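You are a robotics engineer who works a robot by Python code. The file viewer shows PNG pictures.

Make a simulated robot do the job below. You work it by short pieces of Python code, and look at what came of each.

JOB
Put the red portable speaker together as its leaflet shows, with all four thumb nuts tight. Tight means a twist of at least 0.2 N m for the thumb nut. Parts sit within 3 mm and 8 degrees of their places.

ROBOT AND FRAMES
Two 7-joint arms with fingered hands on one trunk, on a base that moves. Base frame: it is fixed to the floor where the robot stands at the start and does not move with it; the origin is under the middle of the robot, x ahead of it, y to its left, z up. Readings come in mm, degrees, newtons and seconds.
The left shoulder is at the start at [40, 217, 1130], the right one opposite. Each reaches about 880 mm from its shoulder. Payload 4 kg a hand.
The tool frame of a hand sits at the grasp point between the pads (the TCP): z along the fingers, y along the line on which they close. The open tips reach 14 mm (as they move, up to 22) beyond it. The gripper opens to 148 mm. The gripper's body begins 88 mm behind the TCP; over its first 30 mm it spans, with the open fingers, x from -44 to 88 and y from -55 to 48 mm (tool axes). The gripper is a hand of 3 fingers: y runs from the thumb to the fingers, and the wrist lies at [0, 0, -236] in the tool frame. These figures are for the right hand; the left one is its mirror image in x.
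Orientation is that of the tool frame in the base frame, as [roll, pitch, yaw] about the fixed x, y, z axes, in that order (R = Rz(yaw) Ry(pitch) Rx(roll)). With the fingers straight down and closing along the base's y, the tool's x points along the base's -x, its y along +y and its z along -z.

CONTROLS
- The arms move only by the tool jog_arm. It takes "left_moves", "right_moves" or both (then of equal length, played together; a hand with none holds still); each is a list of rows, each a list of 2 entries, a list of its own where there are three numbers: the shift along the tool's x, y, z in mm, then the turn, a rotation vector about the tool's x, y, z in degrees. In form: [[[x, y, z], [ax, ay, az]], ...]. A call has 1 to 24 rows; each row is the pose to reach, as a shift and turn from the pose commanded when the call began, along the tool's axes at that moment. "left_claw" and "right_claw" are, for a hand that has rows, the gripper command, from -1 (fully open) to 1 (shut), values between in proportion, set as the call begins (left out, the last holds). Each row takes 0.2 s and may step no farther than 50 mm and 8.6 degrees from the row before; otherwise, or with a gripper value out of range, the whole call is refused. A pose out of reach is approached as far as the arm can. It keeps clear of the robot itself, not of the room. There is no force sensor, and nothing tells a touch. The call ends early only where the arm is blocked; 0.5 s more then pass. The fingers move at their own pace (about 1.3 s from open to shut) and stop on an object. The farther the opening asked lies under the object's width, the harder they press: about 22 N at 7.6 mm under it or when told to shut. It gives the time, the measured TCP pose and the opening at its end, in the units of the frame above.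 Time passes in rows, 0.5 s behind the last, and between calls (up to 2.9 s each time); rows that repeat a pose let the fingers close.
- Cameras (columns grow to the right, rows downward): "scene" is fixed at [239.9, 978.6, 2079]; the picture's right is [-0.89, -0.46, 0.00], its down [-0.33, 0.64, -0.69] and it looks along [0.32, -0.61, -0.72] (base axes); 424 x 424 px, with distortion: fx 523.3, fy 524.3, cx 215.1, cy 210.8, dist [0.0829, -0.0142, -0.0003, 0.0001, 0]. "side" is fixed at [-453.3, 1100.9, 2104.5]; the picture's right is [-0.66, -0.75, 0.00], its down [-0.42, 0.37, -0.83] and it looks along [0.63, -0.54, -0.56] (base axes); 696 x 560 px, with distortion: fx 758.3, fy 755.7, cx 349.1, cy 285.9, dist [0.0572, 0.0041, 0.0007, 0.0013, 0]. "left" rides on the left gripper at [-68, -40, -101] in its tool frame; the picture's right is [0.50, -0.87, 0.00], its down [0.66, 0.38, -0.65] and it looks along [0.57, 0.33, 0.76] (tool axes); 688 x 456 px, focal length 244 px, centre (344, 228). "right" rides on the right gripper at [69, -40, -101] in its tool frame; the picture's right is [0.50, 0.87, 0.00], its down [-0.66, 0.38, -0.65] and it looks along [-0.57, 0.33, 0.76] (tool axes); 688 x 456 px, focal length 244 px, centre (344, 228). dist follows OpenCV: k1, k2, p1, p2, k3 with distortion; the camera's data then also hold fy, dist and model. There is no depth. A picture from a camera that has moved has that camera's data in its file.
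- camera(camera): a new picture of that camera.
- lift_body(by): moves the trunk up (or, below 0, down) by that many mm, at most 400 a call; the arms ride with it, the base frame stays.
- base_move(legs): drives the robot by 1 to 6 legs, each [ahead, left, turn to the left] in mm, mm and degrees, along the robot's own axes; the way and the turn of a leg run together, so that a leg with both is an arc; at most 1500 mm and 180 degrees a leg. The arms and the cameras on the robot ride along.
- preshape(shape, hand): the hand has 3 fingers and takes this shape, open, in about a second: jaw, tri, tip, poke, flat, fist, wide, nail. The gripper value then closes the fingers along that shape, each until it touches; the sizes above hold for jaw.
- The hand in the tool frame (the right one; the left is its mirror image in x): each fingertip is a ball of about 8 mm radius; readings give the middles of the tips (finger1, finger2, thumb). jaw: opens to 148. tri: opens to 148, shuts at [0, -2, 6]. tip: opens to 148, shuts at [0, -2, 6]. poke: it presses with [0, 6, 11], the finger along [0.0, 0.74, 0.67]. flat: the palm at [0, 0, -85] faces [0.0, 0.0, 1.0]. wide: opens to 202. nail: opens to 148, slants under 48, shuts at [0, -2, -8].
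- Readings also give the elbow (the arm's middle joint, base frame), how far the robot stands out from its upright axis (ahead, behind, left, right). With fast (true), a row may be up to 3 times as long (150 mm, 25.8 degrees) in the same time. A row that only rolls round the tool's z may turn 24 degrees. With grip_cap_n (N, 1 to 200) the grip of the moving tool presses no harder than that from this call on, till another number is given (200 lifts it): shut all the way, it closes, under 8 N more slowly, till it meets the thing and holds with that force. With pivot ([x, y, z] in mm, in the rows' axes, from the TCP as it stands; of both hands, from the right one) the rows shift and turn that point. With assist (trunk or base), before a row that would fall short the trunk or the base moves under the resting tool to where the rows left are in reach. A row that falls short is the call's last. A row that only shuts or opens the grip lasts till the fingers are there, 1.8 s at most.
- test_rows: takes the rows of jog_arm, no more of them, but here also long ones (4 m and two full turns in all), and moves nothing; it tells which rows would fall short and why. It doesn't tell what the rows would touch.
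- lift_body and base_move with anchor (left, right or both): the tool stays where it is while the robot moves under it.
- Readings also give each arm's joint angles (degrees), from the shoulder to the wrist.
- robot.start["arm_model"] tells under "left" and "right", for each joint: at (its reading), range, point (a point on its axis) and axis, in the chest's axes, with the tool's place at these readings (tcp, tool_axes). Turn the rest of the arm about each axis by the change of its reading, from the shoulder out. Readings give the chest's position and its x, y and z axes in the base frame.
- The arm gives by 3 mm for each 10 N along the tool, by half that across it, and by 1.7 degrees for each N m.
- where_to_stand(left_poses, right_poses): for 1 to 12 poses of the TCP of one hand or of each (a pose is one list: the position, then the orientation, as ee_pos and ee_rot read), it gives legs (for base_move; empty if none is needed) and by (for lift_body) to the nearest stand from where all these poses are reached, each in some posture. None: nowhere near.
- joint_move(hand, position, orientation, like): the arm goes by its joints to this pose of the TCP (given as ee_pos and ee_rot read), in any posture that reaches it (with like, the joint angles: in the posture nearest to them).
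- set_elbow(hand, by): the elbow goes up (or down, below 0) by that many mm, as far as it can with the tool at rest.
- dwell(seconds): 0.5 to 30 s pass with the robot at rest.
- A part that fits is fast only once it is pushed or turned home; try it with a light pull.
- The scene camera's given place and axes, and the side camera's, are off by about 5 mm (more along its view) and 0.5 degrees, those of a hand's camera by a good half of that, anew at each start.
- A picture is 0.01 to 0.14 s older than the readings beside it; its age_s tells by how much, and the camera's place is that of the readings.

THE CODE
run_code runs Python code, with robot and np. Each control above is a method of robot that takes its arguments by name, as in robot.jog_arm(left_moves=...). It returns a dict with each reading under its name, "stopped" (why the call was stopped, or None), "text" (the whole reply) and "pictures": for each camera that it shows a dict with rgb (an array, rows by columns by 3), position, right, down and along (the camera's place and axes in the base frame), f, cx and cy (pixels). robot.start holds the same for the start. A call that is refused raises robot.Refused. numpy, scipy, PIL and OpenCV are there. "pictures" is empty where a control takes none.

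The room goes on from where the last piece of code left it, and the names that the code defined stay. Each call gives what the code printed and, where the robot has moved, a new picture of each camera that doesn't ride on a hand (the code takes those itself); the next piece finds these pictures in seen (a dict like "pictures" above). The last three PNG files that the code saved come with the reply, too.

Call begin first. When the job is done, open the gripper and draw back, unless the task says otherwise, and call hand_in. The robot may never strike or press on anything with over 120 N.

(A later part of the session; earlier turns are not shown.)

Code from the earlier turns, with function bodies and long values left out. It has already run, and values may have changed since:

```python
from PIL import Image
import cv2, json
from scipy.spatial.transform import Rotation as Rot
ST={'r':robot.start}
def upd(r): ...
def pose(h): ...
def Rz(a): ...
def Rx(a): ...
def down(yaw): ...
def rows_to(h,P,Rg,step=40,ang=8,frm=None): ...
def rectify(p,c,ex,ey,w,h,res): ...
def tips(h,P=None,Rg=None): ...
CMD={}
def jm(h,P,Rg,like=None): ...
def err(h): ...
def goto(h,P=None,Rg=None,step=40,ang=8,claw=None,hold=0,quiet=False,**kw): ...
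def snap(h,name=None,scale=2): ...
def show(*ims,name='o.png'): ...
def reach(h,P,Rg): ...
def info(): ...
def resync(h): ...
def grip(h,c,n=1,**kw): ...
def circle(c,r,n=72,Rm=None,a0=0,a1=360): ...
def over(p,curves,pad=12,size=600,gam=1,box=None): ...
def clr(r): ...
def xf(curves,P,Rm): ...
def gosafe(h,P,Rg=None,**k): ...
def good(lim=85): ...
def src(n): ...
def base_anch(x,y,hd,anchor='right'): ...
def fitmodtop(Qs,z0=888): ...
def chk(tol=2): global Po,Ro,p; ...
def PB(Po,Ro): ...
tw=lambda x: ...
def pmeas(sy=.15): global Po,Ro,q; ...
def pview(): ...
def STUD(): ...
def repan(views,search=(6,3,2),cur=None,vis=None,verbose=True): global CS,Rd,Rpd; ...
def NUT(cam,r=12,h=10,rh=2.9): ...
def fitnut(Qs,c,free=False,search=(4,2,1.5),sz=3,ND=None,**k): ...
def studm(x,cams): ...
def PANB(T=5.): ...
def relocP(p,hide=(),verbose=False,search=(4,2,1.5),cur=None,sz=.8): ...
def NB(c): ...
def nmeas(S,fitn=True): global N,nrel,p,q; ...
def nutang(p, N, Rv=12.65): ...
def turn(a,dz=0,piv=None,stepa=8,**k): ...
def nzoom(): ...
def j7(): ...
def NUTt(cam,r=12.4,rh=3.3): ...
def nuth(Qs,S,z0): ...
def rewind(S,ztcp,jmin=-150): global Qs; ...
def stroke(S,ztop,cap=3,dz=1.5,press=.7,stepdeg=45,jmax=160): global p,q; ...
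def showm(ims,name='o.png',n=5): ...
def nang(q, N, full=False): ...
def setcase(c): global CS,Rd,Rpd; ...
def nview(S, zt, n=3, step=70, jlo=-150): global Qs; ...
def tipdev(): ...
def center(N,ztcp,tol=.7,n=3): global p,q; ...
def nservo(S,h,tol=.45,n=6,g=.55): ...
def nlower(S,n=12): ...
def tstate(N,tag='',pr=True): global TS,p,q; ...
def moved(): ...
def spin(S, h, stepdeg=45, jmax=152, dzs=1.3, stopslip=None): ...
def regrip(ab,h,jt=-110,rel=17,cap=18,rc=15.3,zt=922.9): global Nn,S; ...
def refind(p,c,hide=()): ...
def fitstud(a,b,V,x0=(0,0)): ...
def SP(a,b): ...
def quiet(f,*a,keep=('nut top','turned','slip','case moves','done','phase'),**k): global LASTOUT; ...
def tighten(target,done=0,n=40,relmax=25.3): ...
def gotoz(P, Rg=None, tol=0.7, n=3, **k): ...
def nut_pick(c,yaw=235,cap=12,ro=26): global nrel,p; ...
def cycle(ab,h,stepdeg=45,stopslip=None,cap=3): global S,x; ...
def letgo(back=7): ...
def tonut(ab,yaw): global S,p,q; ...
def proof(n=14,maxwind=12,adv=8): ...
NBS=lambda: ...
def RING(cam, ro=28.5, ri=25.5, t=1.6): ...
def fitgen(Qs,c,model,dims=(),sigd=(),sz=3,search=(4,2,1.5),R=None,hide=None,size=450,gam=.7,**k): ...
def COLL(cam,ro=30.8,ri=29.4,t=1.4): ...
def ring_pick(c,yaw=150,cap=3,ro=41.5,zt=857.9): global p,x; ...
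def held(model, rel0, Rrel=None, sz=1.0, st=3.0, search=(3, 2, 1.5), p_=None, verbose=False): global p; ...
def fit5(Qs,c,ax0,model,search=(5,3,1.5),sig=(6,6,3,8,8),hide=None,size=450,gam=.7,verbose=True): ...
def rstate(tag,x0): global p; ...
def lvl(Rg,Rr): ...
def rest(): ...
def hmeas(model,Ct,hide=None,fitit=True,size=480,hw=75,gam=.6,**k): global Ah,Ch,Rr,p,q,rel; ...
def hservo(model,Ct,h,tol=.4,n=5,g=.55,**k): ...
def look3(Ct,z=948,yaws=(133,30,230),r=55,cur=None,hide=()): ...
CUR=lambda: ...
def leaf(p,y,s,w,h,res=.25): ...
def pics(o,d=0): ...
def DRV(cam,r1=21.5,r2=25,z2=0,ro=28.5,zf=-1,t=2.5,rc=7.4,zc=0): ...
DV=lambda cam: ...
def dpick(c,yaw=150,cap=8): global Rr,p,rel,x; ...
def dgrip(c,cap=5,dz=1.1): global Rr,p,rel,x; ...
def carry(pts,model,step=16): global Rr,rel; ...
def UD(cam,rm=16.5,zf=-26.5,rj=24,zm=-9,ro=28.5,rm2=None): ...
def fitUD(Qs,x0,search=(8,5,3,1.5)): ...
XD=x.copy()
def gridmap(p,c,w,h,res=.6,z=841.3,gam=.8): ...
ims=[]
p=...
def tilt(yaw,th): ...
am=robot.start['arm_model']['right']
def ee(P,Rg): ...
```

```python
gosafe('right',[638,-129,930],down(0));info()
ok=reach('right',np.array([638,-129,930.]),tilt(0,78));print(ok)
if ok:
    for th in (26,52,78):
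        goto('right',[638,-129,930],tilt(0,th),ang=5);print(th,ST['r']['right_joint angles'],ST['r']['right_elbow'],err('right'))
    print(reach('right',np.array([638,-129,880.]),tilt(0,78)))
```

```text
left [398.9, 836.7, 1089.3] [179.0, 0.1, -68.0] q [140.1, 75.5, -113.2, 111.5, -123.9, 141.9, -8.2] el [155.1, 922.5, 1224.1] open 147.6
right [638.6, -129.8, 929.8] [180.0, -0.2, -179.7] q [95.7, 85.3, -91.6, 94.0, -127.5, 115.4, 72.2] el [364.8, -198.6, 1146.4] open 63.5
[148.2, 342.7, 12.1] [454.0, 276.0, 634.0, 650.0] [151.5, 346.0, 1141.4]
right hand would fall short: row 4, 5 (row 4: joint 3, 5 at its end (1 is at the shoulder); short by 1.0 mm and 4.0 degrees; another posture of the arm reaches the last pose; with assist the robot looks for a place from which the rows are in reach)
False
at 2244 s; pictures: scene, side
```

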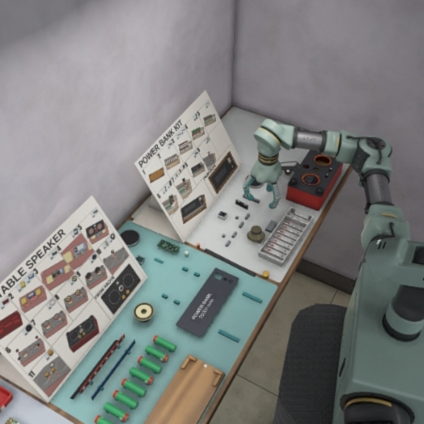

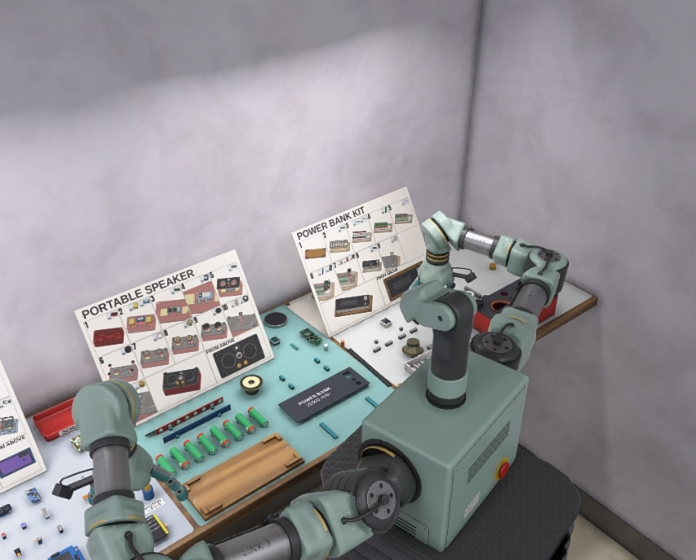

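```python
def tr(P,Rg,step=30,ang=5):
    return robot.test_rows(right_moves=rows_to('right',np.array(P,float),Rg,step,ang,CMD['right'])[:24])['text'].split('\n')[0][:140]
for yw in (0,10,-10,20):
    for z in (930,900,881): print(yw,z,tr([638,-129,z],tilt(yw,78)))
```

```text
0 930 right hand would fall short: row 13, 14, 15, 16 (row 13: joint 3, 5 at its end (1 is at the shoulder); short by 2.0 mm and 5.0 degrees; anot
0 900 right hand would fall short: row 13, 14, 15, 16 (row 13: joint 3, 5 at its end (1 is at the shoulder); short by 2.0 mm and 4.0 degrees; anot
0 881 right hand would fall short: row 14, 15, 16 (row 14: joint 3, 5 at its end (1 is at the shoulder); short by 4.0 mm and 7.0 degrees; another 
10 930 right hand would fall short: row 12, 13, 14, 15, 16 (row 12: joint 3, 5 at its end (1 is at the shoulder); short by 2.0 mm and 7.0 degrees; 
10 900 right hand would fall short: row 12, 13, 14, 15, 16 (row 12: joint 3, 5 at its end (1 is at the shoulder); short by 3.0 mm and 7.0 degrees; 
10 881 right hand would fall short: row 12, 13, 14, 15, 16 (row 12: joint 3, 5 at its end (1 is at the shoulder); short by 4.0 mm and 7.0 degrees; 
-10 930 right hand would fall short: row 15, 16 (row 15: joint 3, 5 at its end (1 is at the shoulder); short by 2.0 mm and 6.0 degrees; another post
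-10 900 right hand would fall short: row 16 (row 16: joint 3, 5 at its end (1 is at the shoulder); short by 2.0 mm and 7.0 degrees; another posture 
-10 881 right hand would fall short: row 16 (row 16: joint 3, 5 at its end (1 is at the shoulder); short by 2.0 mm and 5.0 degrees; another posture 
20 930 right hand would fall short: row 11, 12, 13, 14, 15, 16, 17 (row 11: joint 3, 5 at its end (1 is at the shoulder); short by 2.0 mm and 5.0 d
20 900 right hand would fall short: row 11, 12, 13, 14, 15, 16, 17 (row 11: joint 3, 5 at its end (1 is at the shoulder); short by 3.0 mm and 5.0 d
20 881 right hand would fall short: row 11, 12, 13, 14, 15, 16, 17 (row 11: joint 3, 5 at its end (1 is at the shoulder); short by 3.0 mm and 5.0 d
at 2244 s; pictures: scene, side
```

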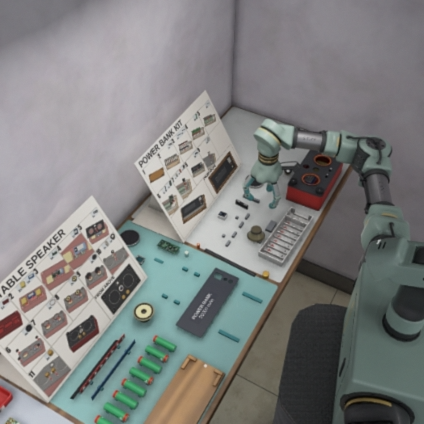

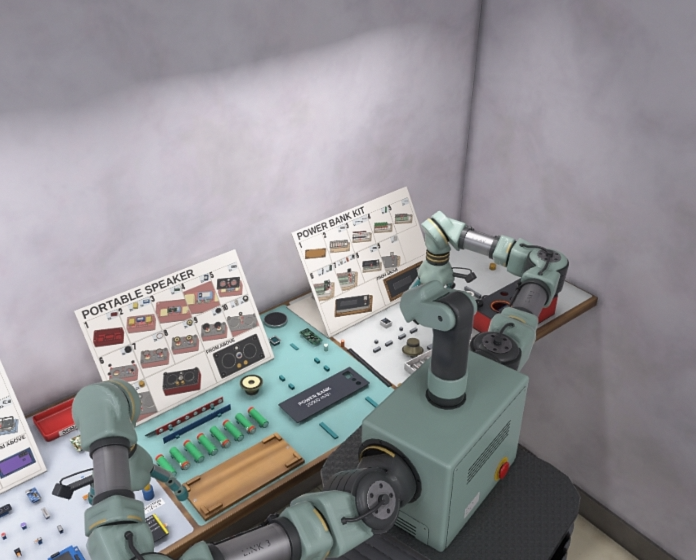

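```python
from scipy.optimize import least_squares
AM=robot.start['arm_model']
def FK(qq,h='right',chest=None,pts=False):
    a=AM[h];Rm=np.eye(3);t=np.zeros(3);J=[]
    for i in range(7):
        pt=np.array(a['point'][i]);ax=np.array(a['axis'][i]);Ri=Rot.from_rotvec(ax/np.linalg.norm(ax)*np.radians(qq[i]-a['at'][i])).as_matrix()
        J.append(Rm@pt+t);t=t+Rm@(pt-Ri@pt);Rm=Rm@Ri
    C,Rc=chest if chest else chestpose()
    P=C+Rc@(Rm@np.array(a['tcp'])+t);Rg=Rc@Rm@np.array(a['tool_axes']).T
    return (P,Rg,[C+Rc@j for j in J]) if pts else (P,Rg)
print([k for k in ST['r'] if 'chest' in k],[ST['r'][k] for k in ST['r'] if 'chest' in k])
```

```text
['chest position', 'chest axes'] [[151.5, 346.0, 1141.4], [[0.978, 0.2084, -0.0028], [-0.2084, 0.978, 0.0002], [0.0028, 0.0003, 1.0]]]
at 2244 s; pictures: none, as the robot has not moved
```

```python
def chestpose(): return np.array(ST['r']['chest position']),np.array(ST['r']['chest axes']).T
q0=np.array(ST['r']['right_joint angles']);P_,R_,J=FK(q0,pts=True);print(P_,pose('right')[0],np.degrees(Rot.from_matrix(R_.T@pose('right')[1]).magnitude()),J[3],ST['r']['right_elbow'])
def IK(P,Rg,qs,w=.02,chest=None,h='right'):
    def f(qq):
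        a,b=FK(qq,h,chest);return np.r_[a-P,3*np.degrees(Rot.from_matrix(b.T@Rg).as_rotvec()),w*(qq-qs)]
    s=least_squares(f,qs);return s.x,np.abs(s.fun[:6]).max()
np.set_printoptions(precision=1,suppress=True,linewidth=200)
for seed in (q0,np.r_[q0[:4],q0[4]+104,-q0[5],q0[6]+104],np.r_[q0[:4],q0[4]+104,-q0[5],q0[6]-104]):
    qq,e=IK(*pose('right'),seed);print('start',qq,e)
    for th in (20,40,60,78):
        qq,e=IK(np.array([638,-129,930-th*.6]),tilt(0,th),qq);print('  ',th,qq,round(e,1),FK(qq,pts=True)[2][3])
```

```text
[ 634.5 -128.   932.5] [ 638.6 -129.8  929.8] 0.2023899258532629 [ 364.8 -198.2 1147.9] [364.8, -198.6, 1146.4]
start [  95.4   84.7  -91.8   92.7 -127.3  114.9   71.7] 0.00019835249861718677
   20 [  96.    80.2  -97.7  103.7 -148.9  123.8   81.2] 0.0 [ 394.4 -185.1 1148.5]
   40 [  98.2   72.3 -111.1  109.1 -169.6  136.3   86.4] 0.0 [ 436.8 -160.2 1151.8]
   60 [  99.4   60.3 -129.3  108.  -183.6  147.6   92.1] 0.0 [ 492.1 -113.9 1157.2]
   78 [  95.6   47.2 -143.3  101.2 -188.9  156.1   96.6] 0.0 [ 541.1  -52.6 1144.3]
start [ 150.5   45.1 -201.8   92.7  159.9 -412.   276.3] 0.07497740351609475
   20 [ 138.    24.5 -209.1  103.7  150.  -388.9  286. ] 0.0 [ 497.9   31.5 1367.7]
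   40 [ 119.4    1.6 -220.   109.1  150.5 -373.   295.8] 0.0 [ 558.9  182.7 1301.5]
   60 [  98.3  -15.2 -232.4  108.   156.5 -372.8  309. ] 0.0 [ 565.5  288.9 1176.6]
   78 [  79.9  -22.3 -243.1  101.2  161.9 -385.6  323.6] 0.0 [ 540.4  325.2 1068.5]
start [  72.8   84.2  -66.7   92.7  228.3 -240.9 -290.6] 0.0642014350237706
   20 [  76.    80.   -74.2  103.7  204.1 -229.3 -284.4] 0.0 [ 394.3 -184.8 1128.4]
   40 [  83.5   73.2  -92.6  109.1  179.2 -213.9 -284. ] 0.0 [ 432.5 -162.8 1126.2]
   60 [  92.6   62.5 -119.2  107.9  163.  -201.3 -280.7] 0.0 [ 484.3 -122.  1136.9]
   78 [  93.    49.3 -138.4  101.1  158.  -193.1 -275.6] 0.0 [ 534.6  -62.3 1133.7]
at 2244 s; pictures: none, as the robot has not moved
```

```python
def chest_at(bx,by,hd,z=1141.4): return np.array([bx,by,z])+Rz(hd)@np.array([3.8,2.5,0]),Rz(hd)
def wr(qq): return (np.array(qq)+180)%360-180
def margin(qq,h): 
    rg=np.array(AM[h]['range']);return np.minimum(qq-rg[:,0],rg[:,1]-qq)
for j5 in (-60,0,60,130):
    s=q0.copy();s[4]=j5;s[5]=-115
    for j7_ in (-90,90):
        s[6]=j7_;f=lambda w:(lambda a,b:np.degrees(Rot.from_matrix(b.T@pose('right')[1]).as_rotvec()))(*FK(np.r_[q0[:4],w]))
        r_=least_squares(f,s[4:]);print(j5,j7_,wr(r_.x),round(r_.cost,3))
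```

```text
-60 -90 [ 129.4 -115.7  -31. ] 0.0
-60 90 [-127.6  115.7   72. ] 0.0
0 -90 [ 129.4 -115.7  -31. ] 0.0
0 90 [ 129.4 -115.7  -31. ] 0.0
60 -90 [ 129.4 -115.7  -31. ] 0.0
60 90 [ 129.4 -115.7  -31. ] 0.0
130 -90 [ 129.4 -115.7  -31. ] 0.0
130 90 [ 129.4 -115.7  -31. ] 0.0
at 2244 s; pictures: none, as the robot has not moved
```

```python
for by in (343,430):
    ch=chest_at(148,by,12);qq=np.r_[q0[:4],129,-115,-31]
    for P,th in (([620,-39,875],0),([638,-129,900],0),([638,-129,895],40),([638,-129,881],78),([638,-170,885],0)):
        qq,e=IK(np.array(P),tilt(0,th),qq,chest=ch);print(by,th,qq,round(e,1),FK(qq,chest=ch,pts=True)[2][3])
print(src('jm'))
gosafe('right',[560,-40,1060],down(0));info()
```

```text
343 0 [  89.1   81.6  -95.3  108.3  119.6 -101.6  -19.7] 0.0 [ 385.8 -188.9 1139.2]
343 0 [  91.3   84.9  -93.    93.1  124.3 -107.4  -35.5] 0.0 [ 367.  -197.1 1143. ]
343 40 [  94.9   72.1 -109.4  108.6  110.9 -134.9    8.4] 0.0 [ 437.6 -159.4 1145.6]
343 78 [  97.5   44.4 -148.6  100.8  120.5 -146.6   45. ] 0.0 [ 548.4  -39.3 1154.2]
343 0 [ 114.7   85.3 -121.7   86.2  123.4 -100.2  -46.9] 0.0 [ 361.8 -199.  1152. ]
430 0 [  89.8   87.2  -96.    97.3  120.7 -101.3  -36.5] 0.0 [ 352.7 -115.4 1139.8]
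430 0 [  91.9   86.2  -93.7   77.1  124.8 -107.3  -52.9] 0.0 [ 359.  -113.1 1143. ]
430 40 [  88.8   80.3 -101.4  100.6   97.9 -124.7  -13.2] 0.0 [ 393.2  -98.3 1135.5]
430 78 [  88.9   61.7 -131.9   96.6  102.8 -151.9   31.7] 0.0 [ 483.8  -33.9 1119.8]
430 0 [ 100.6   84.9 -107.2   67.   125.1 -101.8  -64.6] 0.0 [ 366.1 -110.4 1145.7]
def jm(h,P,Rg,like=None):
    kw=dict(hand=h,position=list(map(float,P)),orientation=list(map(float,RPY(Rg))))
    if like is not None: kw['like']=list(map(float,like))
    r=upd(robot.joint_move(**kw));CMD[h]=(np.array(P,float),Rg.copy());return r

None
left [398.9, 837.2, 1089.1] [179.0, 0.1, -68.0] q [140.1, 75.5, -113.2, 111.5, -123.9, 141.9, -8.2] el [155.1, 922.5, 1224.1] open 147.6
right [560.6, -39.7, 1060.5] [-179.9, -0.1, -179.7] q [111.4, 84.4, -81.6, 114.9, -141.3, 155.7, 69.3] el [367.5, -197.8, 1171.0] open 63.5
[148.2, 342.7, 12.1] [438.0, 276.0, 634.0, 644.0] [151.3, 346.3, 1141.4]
at 2246 s; pictures: scene, side
```

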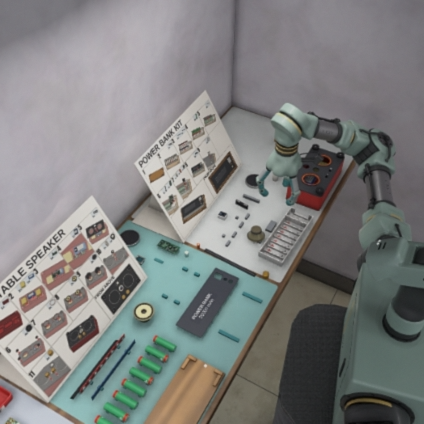

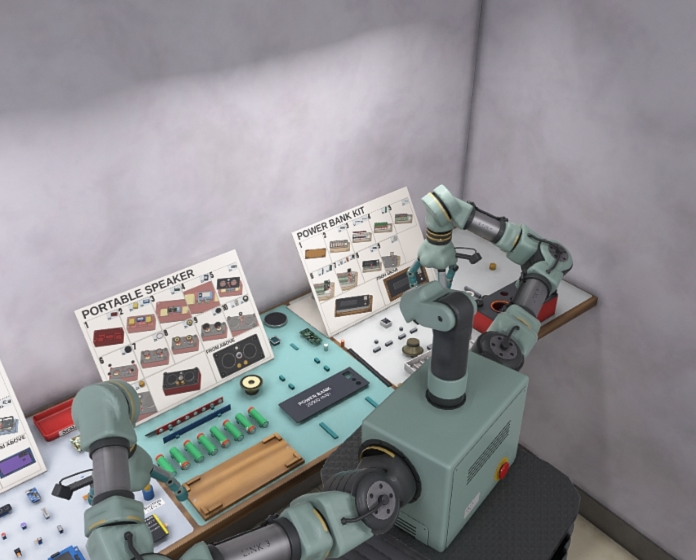

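```python
qa=np.array(ST['r']['right_joint angles'])
qb,e=IK(np.array([560,-40,1040.]),down(0),np.r_[qa[:4],135,-145,-10]);print(qb,e)
for s in np.linspace(0,1,9):
    P_,R_,J=FK(qa+(qb-qa)*s,pts=True);print(round(s,2),P_,R_[:,2],J[5])
```

```text
[ 113.    85.6  -87.8  115.8  161.6 -145.7   13.2] 0.007385039641603752
0.0 [ 556.   -39.  1063.2] [ 0. -0. -1.] [ 555.3  -38.7 1298.9]
0.12 [ 576.6   47.3 1077.6] [ 0.1  0.4 -0.9] [ 556.   -38.9 1296. ]
0.25 [ 582.5  155.4 1162.5] [ 0.1  0.8 -0.6] [ 556.7  -39.  1293.2]
0.38 [ 612.4  189.7 1300.8] [0.2 1.  0. ] [ 557.3  -39.2 1290.3]
0.5 [ 696.2  127.  1381. ] [0.6 0.7 0.4] [ 557.9  -39.3 1287.4]
0.62 [ 777.4   39.2 1322.2] [0.9 0.3 0.2] [ 558.5  -39.5 1284.5]
0.75 [ 767.8   -5.1 1177.9] [ 0.9  0.1 -0.4] [ 559.   -39.7 1281.6]
0.88 [ 664.7  -17.5 1068.9] [ 0.4  0.1 -0.9] [ 559.5  -39.9 1278.6]
1.0 [ 560.  -40. 1040.] [ 0.  0. -1.] [ 560.   -40.1 1275.7]
at 2246 s; pictures: none, as the robot has not moved
```

```python
for s in (.25,.44,.62,.8,1.):
    qq=qa+(qb-qa)*s;P_,R_=FK(qq)
    try: r=jm('right',P_,R_,like=qq)
    except robot.Refused as ex: print('refused',s,ex);break
    print(s,qq,r['right_joint angles'],r['stopped'])
resync('right');info()
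```

```text
0.25 [111.8  84.7 -83.1 115.1 -65.6  80.3  55.3] [97.7, 84.8, -67.8, 116.1, -67.1, 81.4, 56.6] None
0.44 [112.1  84.9 -84.3 115.3  -8.   23.1  44.6] [88.7, 84.8, -58.9, 115.9, -16.4, 23.6, 52.4] None
0.62 [112.4  85.1 -85.4 115.5  46.5 -31.2  34.5] [103.2, 85.5, -75.2, 116.6, 47.3, -32.4, 33.8] None
0.8 [112.6  85.4 -86.5 115.6 101.  -85.4  24.4] [103.9, 85.7, -76.3, 116.3, 101.6, -87.5, 25.1] None
1.0 [ 113.    85.6  -87.8  115.8  161.6 -145.7   13.2] [106.5, 85.9, -79.8, 116.5, 164.3, -148.7, 16.1] None
left [399.0, 836.9, 1089.2] [179.0, 0.1, -68.0] q [137.3, 76.4, -111.3, 112.6, -124.1, 140.8, -7.1] el [153.2, 923.7, 1229.2] open 147.6
right [560.0, -41.8, 1051.9] [-179.8, -0.1, 179.9] q [106.5, 85.8, -79.8, 116.4, 164.5, -148.9, 16.5] el [358.6, -202.7, 1174.0] open 63.6
[148.2, 342.7, 12.1] [438.0, 276.0, 635.0, 645.0] [151.4, 344.0, 1152.4]
at 2259 s; pictures: scene, side
```

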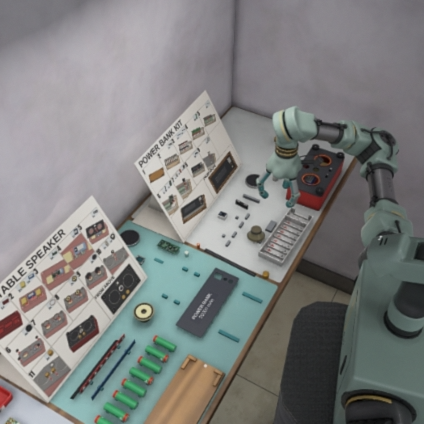

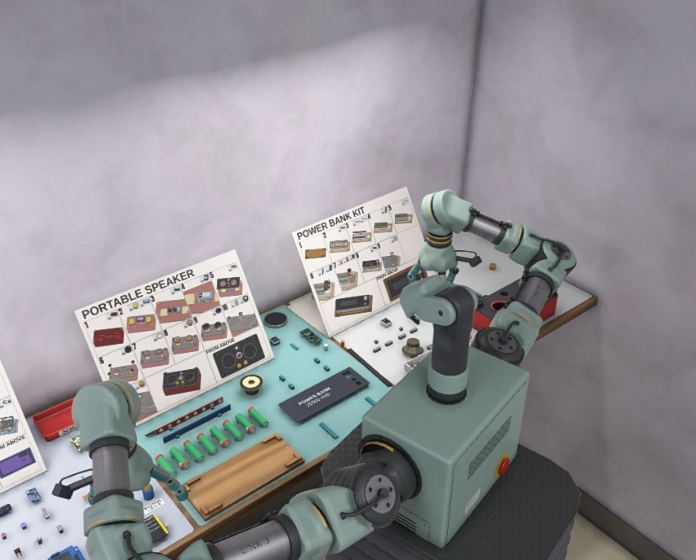

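```python
gosafe('right',[620,-60,960],down(0));gosafe('right',[638,-129,920],down(0));info()
t=tr([638,-129,920],tilt(0,78));print(t)
if 'short' not in t:
    for th in (26,52,78):
        goto('right',[638,-129,920],tilt(0,th),ang=5);print(th,ST['r']['right_joint angles'],ST['r']['right_elbow'],err('right'))
    print(tr([638,-129,880],tilt(0,78)))
    p=snap('right','t')
```

```text
left [399.0, 836.8, 1089.3] [178.9, 0.1, -68.0] q [137.3, 76.4, -111.3, 112.6, -124.2, 140.8, -7.1] el [151.0, 921.9, 1228.4] open 147.6
right [635.5, -130.3, 920.6] [-179.8, -0.1, 179.9] q [82.7, 86.0, -81.1, 94.8, 126.0, -111.8, -32.8] el [362.6, -201.6, 1145.7] open 63.6
[148.2, 342.7, 12.1] [451.0, 276.0, 635.0, 651.0] [151.6, 343.9, 1152.4]
every row is in reach
26 [83.6, 79.0, -85.9, 107.2, 116.0, -131.8, -3.8] [402.8, -181.9, 1142.0] (array([ 0.9, -0.8, -0.4]), array([ 0.2, -0.2,  0. ]))
52 [91.8, 68.2, -108.8, 111.0, 124.0, -159.2, 32.2] [459.9, -148.6, 1147.5] (array([ 0.8, -0.5, -0.5]), array([-0.1,  0.1,  0.1]))
78 [101.1, 48.6, -145.2, 105.6, 131.6, -162.0, 55.8] [536.2, -61.3, 1177.9] (array([ 0.9, -0.4, -0.6]), array([ 0.2, -0.1,  0.2]))
every row is in reach
Traceback (most recent call last):
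  File "code320", line 7, in <module>
    p=snap('right','t')
  File "code24", line 10, in snap
    if name: PICS[name]=p; save(p,name+'.png',scale)
             ~~~~^^^^^^
TypeError: list indices must be integers or slices, not str
at 2268 s; pictures: scene, side
```

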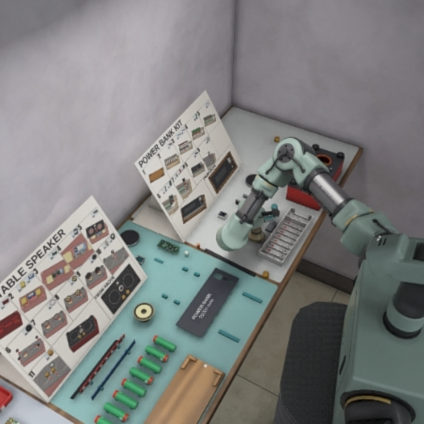

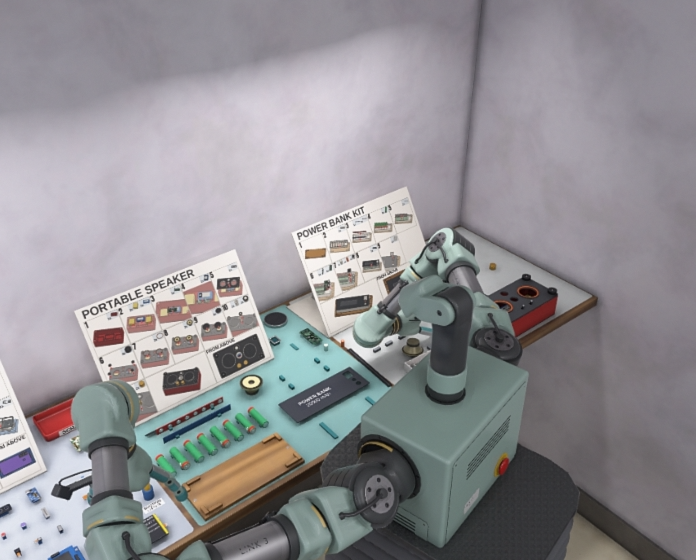

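```python
PICS={}
goto('right',[638,-129,935],tilt(0,0),ang=6);info()
Qs=[]
for P,yw in [([620,-39,920],0),([620,-39,915],70)]:
    gosafe('right',P,down(yw));Qs.append(snap('right'))
UDM=lambda cam:UD(cam,16.3,-26.7,24.5,-10.2)
x,ims=fit5(Qs,XD[:3],XD[3:5],UDM,search=(10,6,3,1.5));show(*ims);info()
```

```text
left [398.6, 836.0, 1089.1] [178.9, 0.1, -68.2] q [137.6, 76.3, -111.4, 112.4, -124.3, 141.1, -7.4] el [152.8, 922.7, 1227.1] open 147.6
right [636.8, -129.9, 934.9] [-179.9, 0.1, 179.8] q [97.3, 85.6, -93.8, 94.6, 128.3, -114.1, -31.3] el [364.1, -202.4, 1154.7] open 63.6
[148.2, 342.7, 12.1] [453.0, 276.0, 635.0, 651.0] [151.0, 344.4, 1149.6]
fit [620.39, -39.57, 873.77, 5.84, 5.18] n [129, 126] med 0.26 in 96%
left [399.3, 836.4, 1089.5] [179.0, 0.0, -68.0] q [137.6, 76.3, -111.4, 112.4, -124.3, 141.2, -7.5] el [152.4, 921.1, 1226.5] open 147.6
right [620.7, -40.4, 914.9] [-179.8, 0.1, -109.9] q [87.4, 82.6, -86.7, 110.0, 125.4, -110.2, -85.0] el [382.4, -192.9, 1149.6] open 63.6
[148.2, 342.7, 12.1] [450.0, 276.0, 635.0, 640.0] [152.2, 345.6, 1150.6]
at 2275 s; pictures: scene, side, o.png
```

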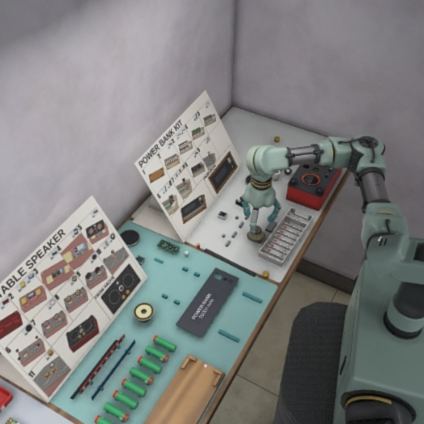

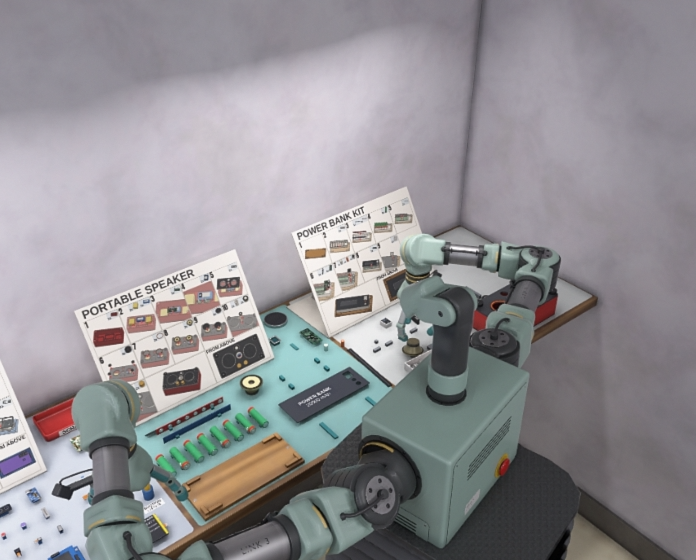

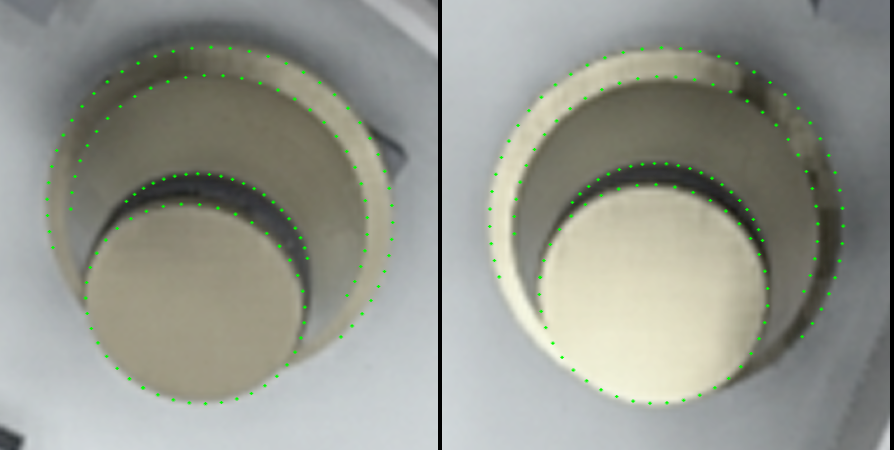

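```python
XD=x.copy();RD=Rot.from_rotvec(np.radians([x[3],x[4],0])).as_matrix();axd=RD[:,2]
Rg=RD@down(0)
gosafe('right',XD[:3]+axd*30,Rg,claw=clr(35));grip('right',clr(35),1,grip_cap_n=12)
gotoz(XD[:3]+axd*10,Rg,step=8);print(gotoz(XD[:3]-axd*.6,Rg,step=4,tol=.6))
rel,Rr,im=held(UDM,np.array([0,0,-.6]),Rg.T@RD,verbose=True);print(tips('right'),err('right'));show(im)
```

```text
[ 0.6 -0.4 -0.5]
rel [0.63, 0.14, -0.92] tilt(world x,y) [ 5.5 -5.8] [120] med 0.18 in 96% [33.9 34.9 34.2]
[[591.  -22.8 870.5]
 [650.2 -21.2 865.4]
 [620.  -73.3 863.3]] (array([ 0. ,  0. , -0.8]), array([-0.3,  0. ,  0.3]))
at 2282 s; pictures: scene, side, o.png
```

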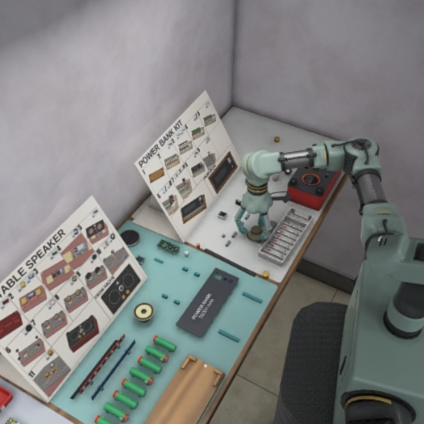

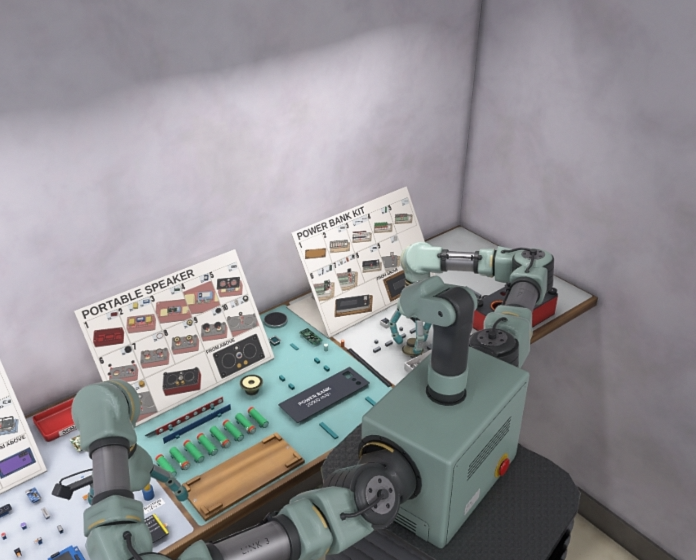

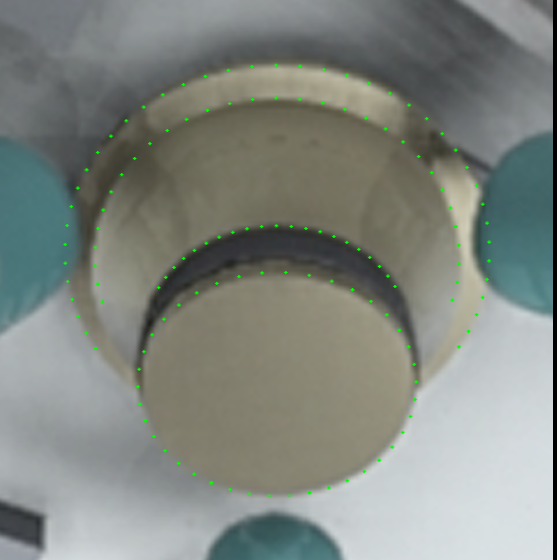

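```python
grip('right',clr(18.5),6,grip_cap_n=12);print(tipdev(),err('right'))
rel,Rr,im0=held(UDM,rel,Rr,verbose=True)
goto('right',CMD['right'][0]+[0,0,8],step=3);rel,Rr,im=held(UDM,rel,Rr,verbose=True)
upd(robot.dwell(seconds=3));rel,Rr,im2=held(UDM,rel,Rr,verbose=True);show(im0,im,im2);print(err('right'))
```

```text
(array([ 0.4, -0.2,  0. ]), array([22.2, 22.8, 21.6]), array([5.8, 4. , 6. ])) (array([-0.3, -1.2, -1.3]), array([-0.3,  0. ,  0.3]))
rel [-0.6, 1.65, -1.12] tilt(world x,y) [ 6.9 -4.3] [80] med 0.17 in 96% [22.2 22.8 21.6]
rel [-0.59, 1.69, -1.08] tilt(world x,y) [ 7. -4.] [79] med 0.23 in 92% [22.2 22.8 21.6]
rel [-0.61, 1.71, -1.05] tilt(world x,y) [ 7.  -4.1] [78] med 0.23 in 94% [22.2 22.8 21.6]
(array([-0.5, -0.2,  0.1]), array([-0.3,  0. ,  0.3]))
at 2289 s; pictures: scene, side, o.png
```

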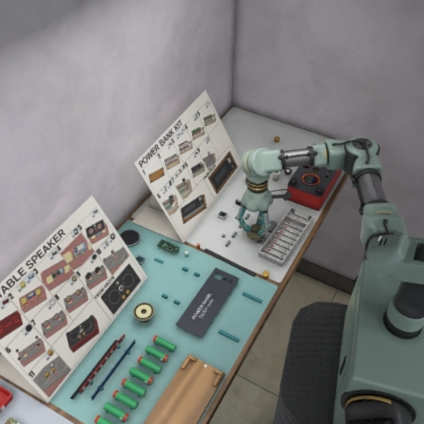

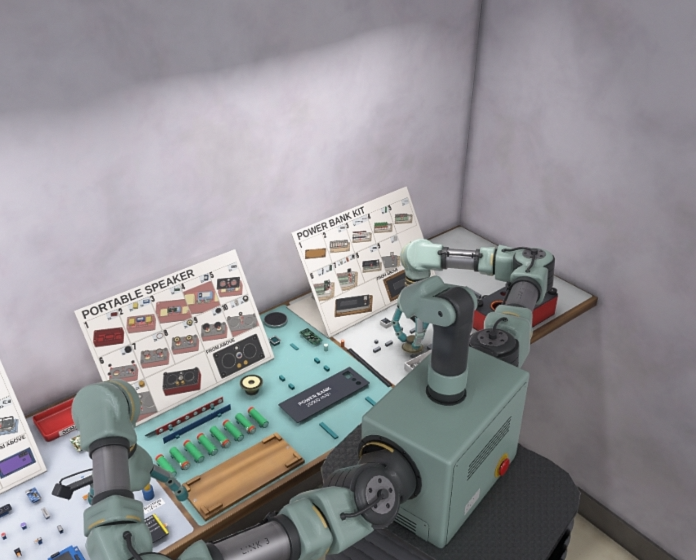

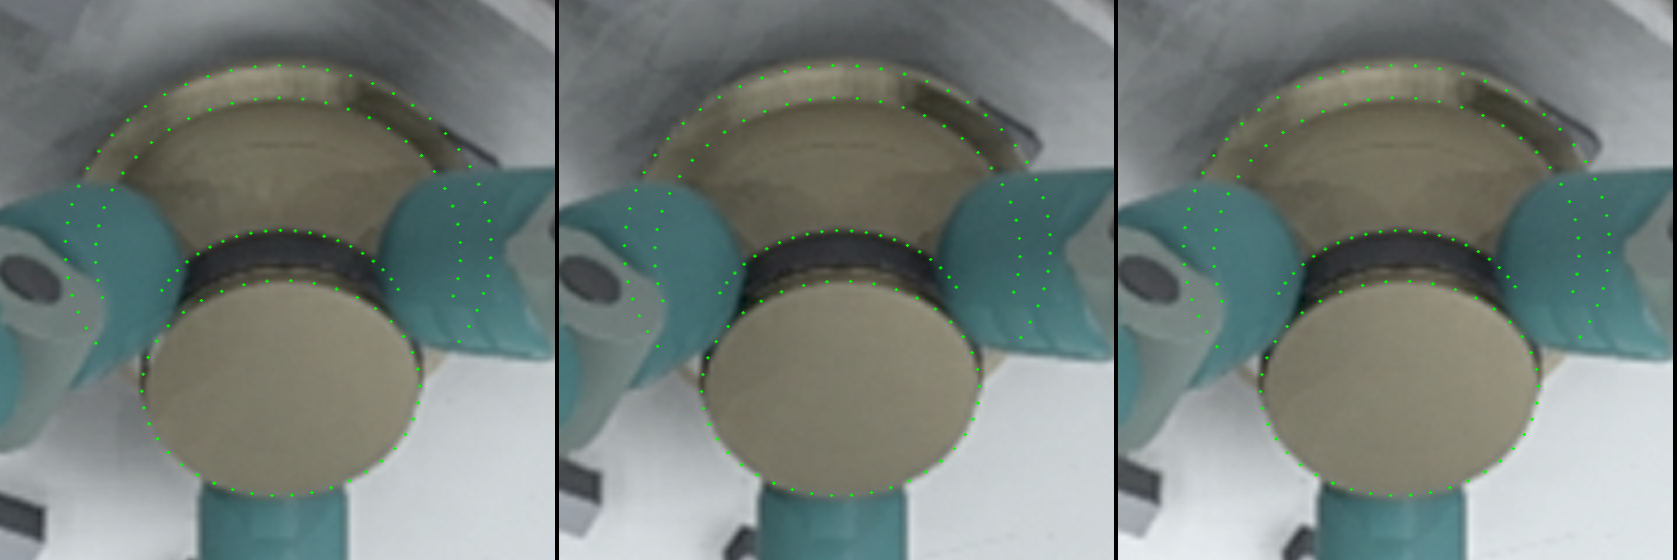

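```python
def lowz(rel,Rr):
    P,Rt=pose('right');c=P+Rt@rel;R_=Rt@Rr;return min(xf([circle([0,0,-29],28.5,72)],c,R_)[0][:,2]),np.degrees(np.arccos(R_[2,2]))
goto('right',[628,-45,887],down(0),step=5,ang=3);gosafe('right',[637,-129,887],down(0),step=14)
rel,Rr,im=held(UDM,rel,Rr,verbose=True,sz=.5,st=1.5);good(80);print(lowz(rel,Rr));ims=[im]
for th,z in ((25,889),(50,890),(66,889)):
    assert 'short' not in tr([637,-129,z],tilt(0,th))
    goto('right',[637,-129,z],tilt(0,th),ang=4);rel,Rr,im=held(UDM,rel,Rr,verbose=True,sz=.5,st=1.5);ims.append(im);print(th,lowz(rel,Rr),err('right'),ST['r']['right_joint angles']);good(80)
show(*ims[1:]);Image.fromarray(p['rgb']).resize((1376,912)).save('w.png')
```

```text
rel [-0.76, 1.97, -0.96] tilt(world x,y) [1.4 1.5] [77] med 0.22 in 97% [22.6 22.8 20.1]
(np.float64(859.6494909997924), np.float64(2.082913067248427))
rel [-0.57, 2.12, -0.97] tilt(world x,y) [ 1.3 25.8] [82] med 0.23 in 95% [22.6 22.1 20.1]
25 (np.float64(851.3699167814917), np.float64(26.751582024267957)) (array([1. , 0. , 1.1]), array([-0. ,  0.1,  0.1])) [83.5, 78.9, -91.0, 106.5, 110.2, -123.3, -7.9]
rel [-0.57, 2.12, -1.06] tilt(world x,y) [ 1.4 45.2] [78] med 0.24 in 97% [22.6 23.4 20.1]
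50 (np.float64(848.651957759928), np.float64(52.13130741578583)) (array([ 2. ,  0.7, -0.1]), array([-0.2,  0.2,  0.1])) [86.9, 68.4, -106.7, 109.7, 114.6, -149.6, 24.7]
rel [-0.4, 2.14, -1.29] tilt(world x,y) [ 1.1 53.1] [79] med 0.26 in 96% [22.6 23.4 20.1]
66 (np.float64(850.827276628705), np.float64(67.8097008025538)) (array([-0.8, -0.4,  0.6]), array([-0.1, -0.3,  0.2])) [93.4, 58.2, -127.7, 107.1, 122.4, -159.2, 45.1]
at 2298 s; pictures: scene, side, o.png, w.png
```

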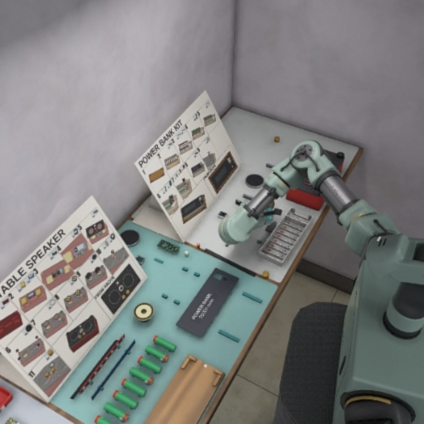

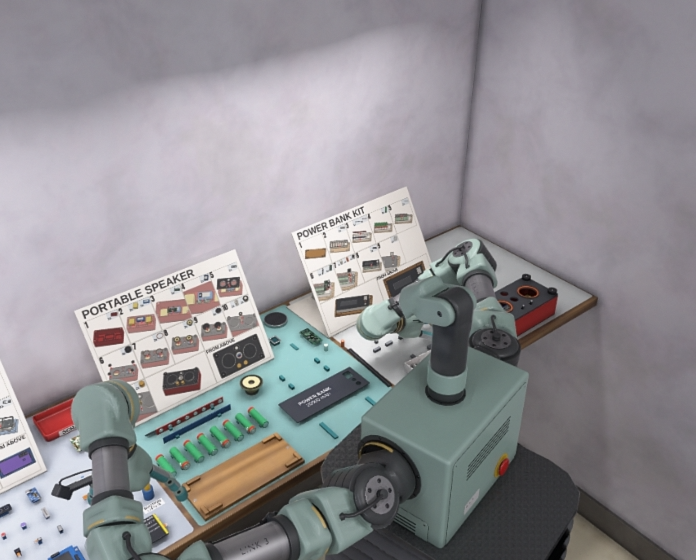

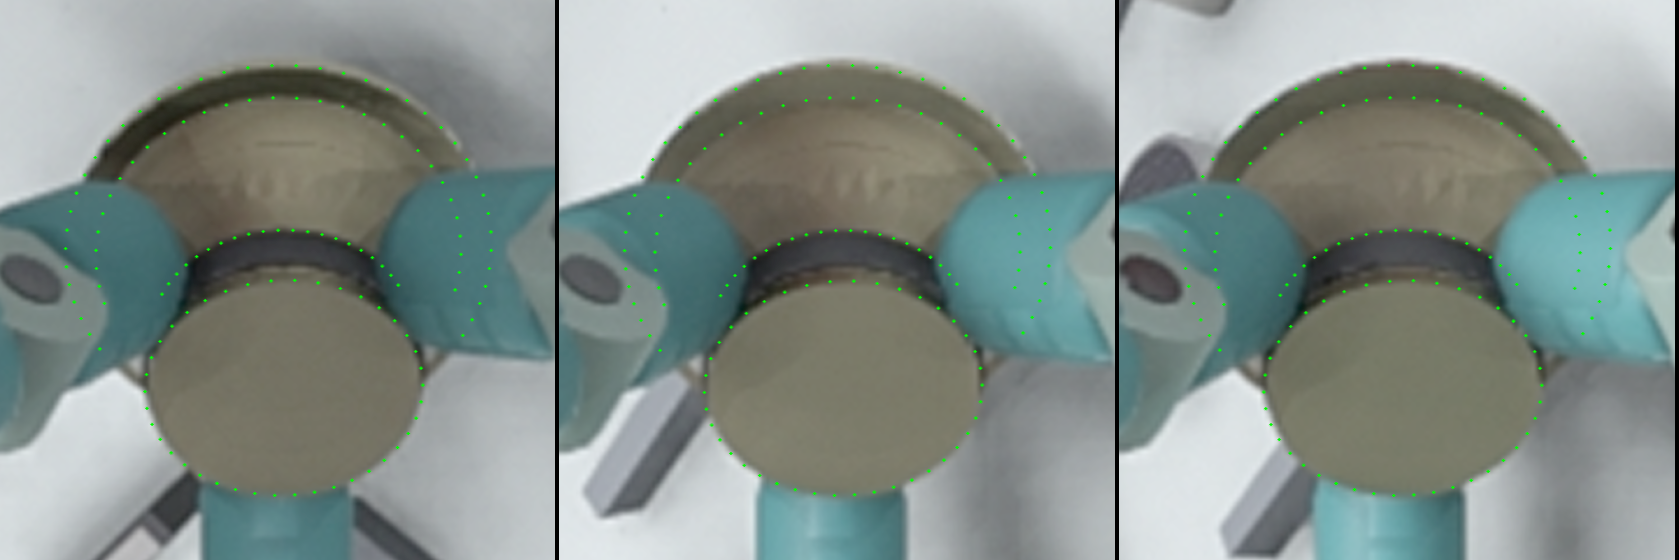

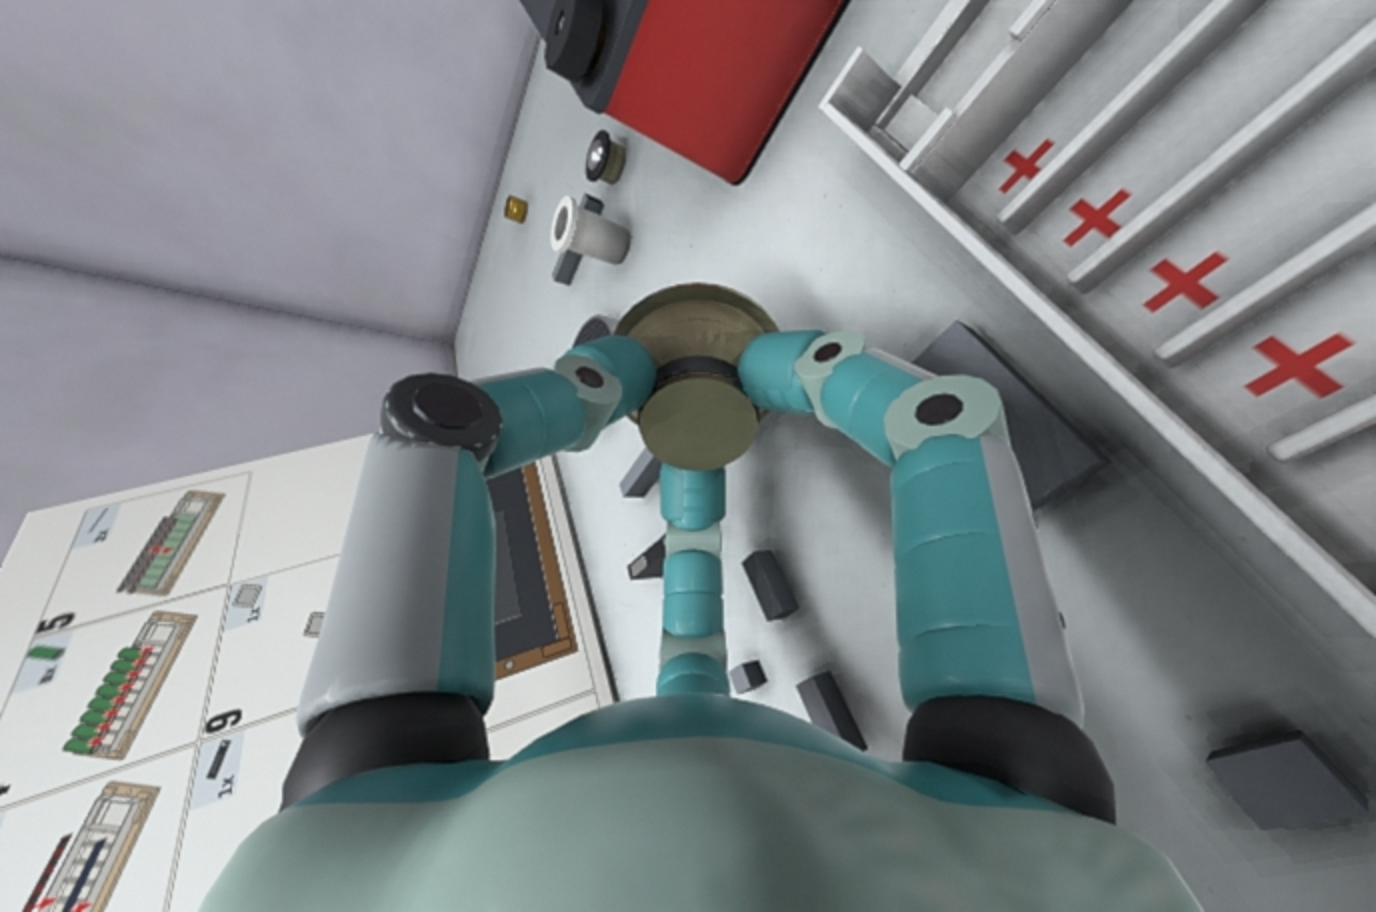

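```python
assert 'short' not in tr([637,-129,885],tilt(0,78))
goto('right',[637,-129,885],tilt(0,78),ang=3);rel,Rr,im=held(UDM,rel,Rr,verbose=True,sz=.5,st=1.5);print(lowz(rel,Rr),err('right'),ST['r']['right_joint angles'])
goto('right',[637,-129,881],step=2);rel,Rr,im=held(UDM,rel,Rr,verbose=True,sz=.5,st=1.5);print(lowz(rel,Rr),err('right'),ST['r']['right_joint angles'])
Image.fromarray(p['rgb']).resize((1376,912)).save('w.png')
```

```text
rel [-0.23, 2.13, -1.17] tilt(world x,y) [ 1.2 56.3] [80] med 0.25 in 96% [23.  22.9 20.1]
(np.float64(849.7593034892994), np.float64(79.24055122142745)) (array([0.5, 1.5, 0. ]), array([ 0.3, -0.1,  0.2])) [94.6, 48.1, -142.0, 102.3, 126.9, -159.0, 54.1]
rel [-0.18, 2.13, -1.25] tilt(world x,y) [ 1.1 56.3] [79] med 0.26 in 96% [23.1 22.9 19.7]
(np.float64(846.5840548213249), np.float64(79.30340687355127)) (array([0.1, 0.5, 0.8]), array([-0.1, -0.2,  0.3])) [93.8, 47.7, -142.1, 101.7, 126.4, -158.6, 54.2]
at 2301 s; pictures: scene, side, w.png
```

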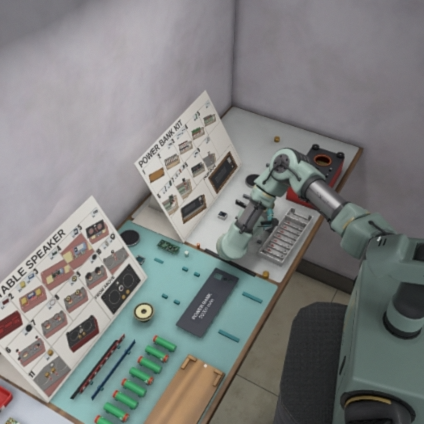

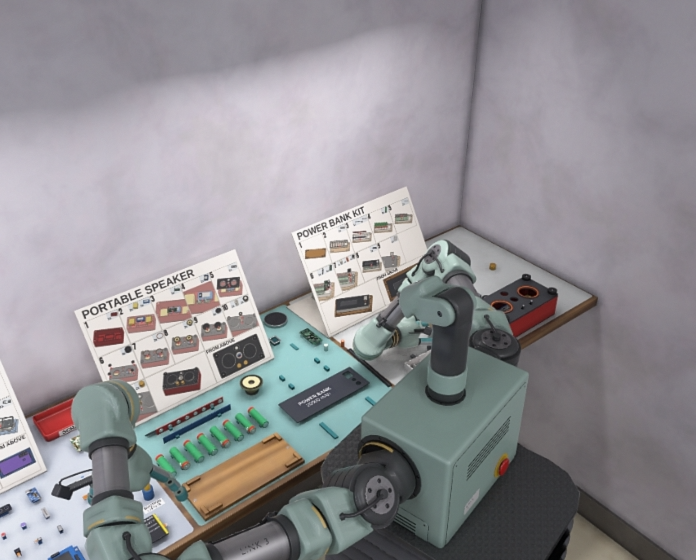

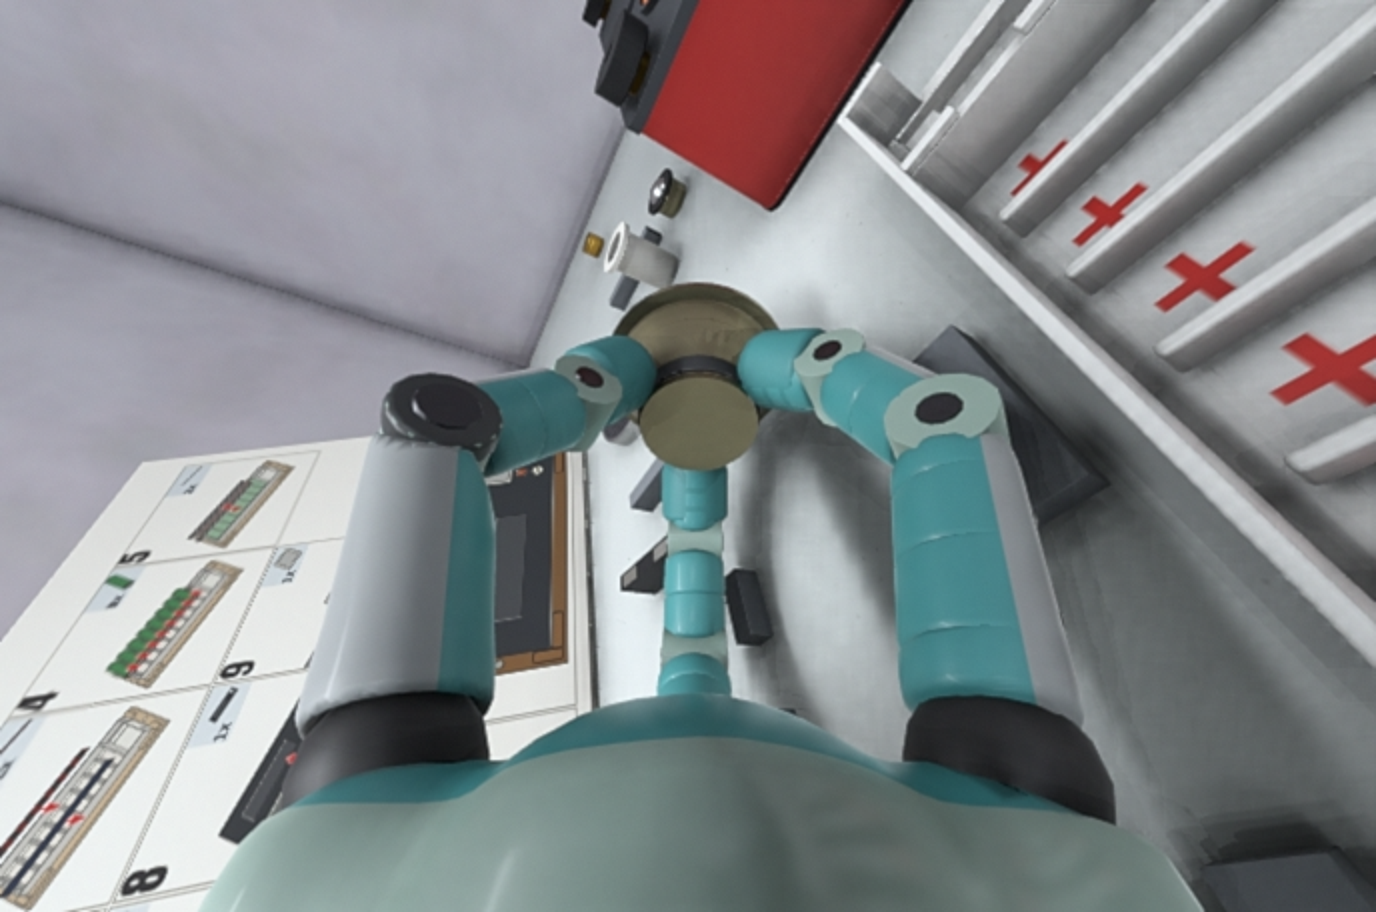

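```python
goto('right',CMD['right'][0]+[0,0,-3.5],step=2);rel,Rr,im=held(UDM,rel,Rr,verbose=True,sz=.5,st=1.5);print(lowz(rel,Rr),err('right'))
ims=[]
for r_ in (27,31):
    grip('right',clr(r_),3);p=snap('right');print(tipdev(),err('right')[0]);ims.append(over(p,[np.array([pose('right')[0]])],box=(350,195,90),size=700,gam=.7))
show(*ims)
```

```text
rel [-0.23, 2.08, -1.28] tilt(world x,y) [ 1.1 56.3] [79] med 0.27 in 96% [23.1 22.9 20. ]
(np.float64(841.9461738773701), np.float64(79.31082108684755)) (array([ 0. , -0.9, -0.4]), array([-0.1, -0.2,  0.3]))
(array([ 0.6, -0.1,  0.1]), array([26.7, 27.2, 24.3]), array([6.1, 5.2, 6.1])) [ 0.1 -0.8 -0.1]
(array([-0.7, -0.2, -0.5]), array([30.7, 32.8, 30.3]), array([6. , 5.7, 5.8])) [ 0.7 -0.9  1. ]
at 2304 s; pictures: scene, side, o.png
```

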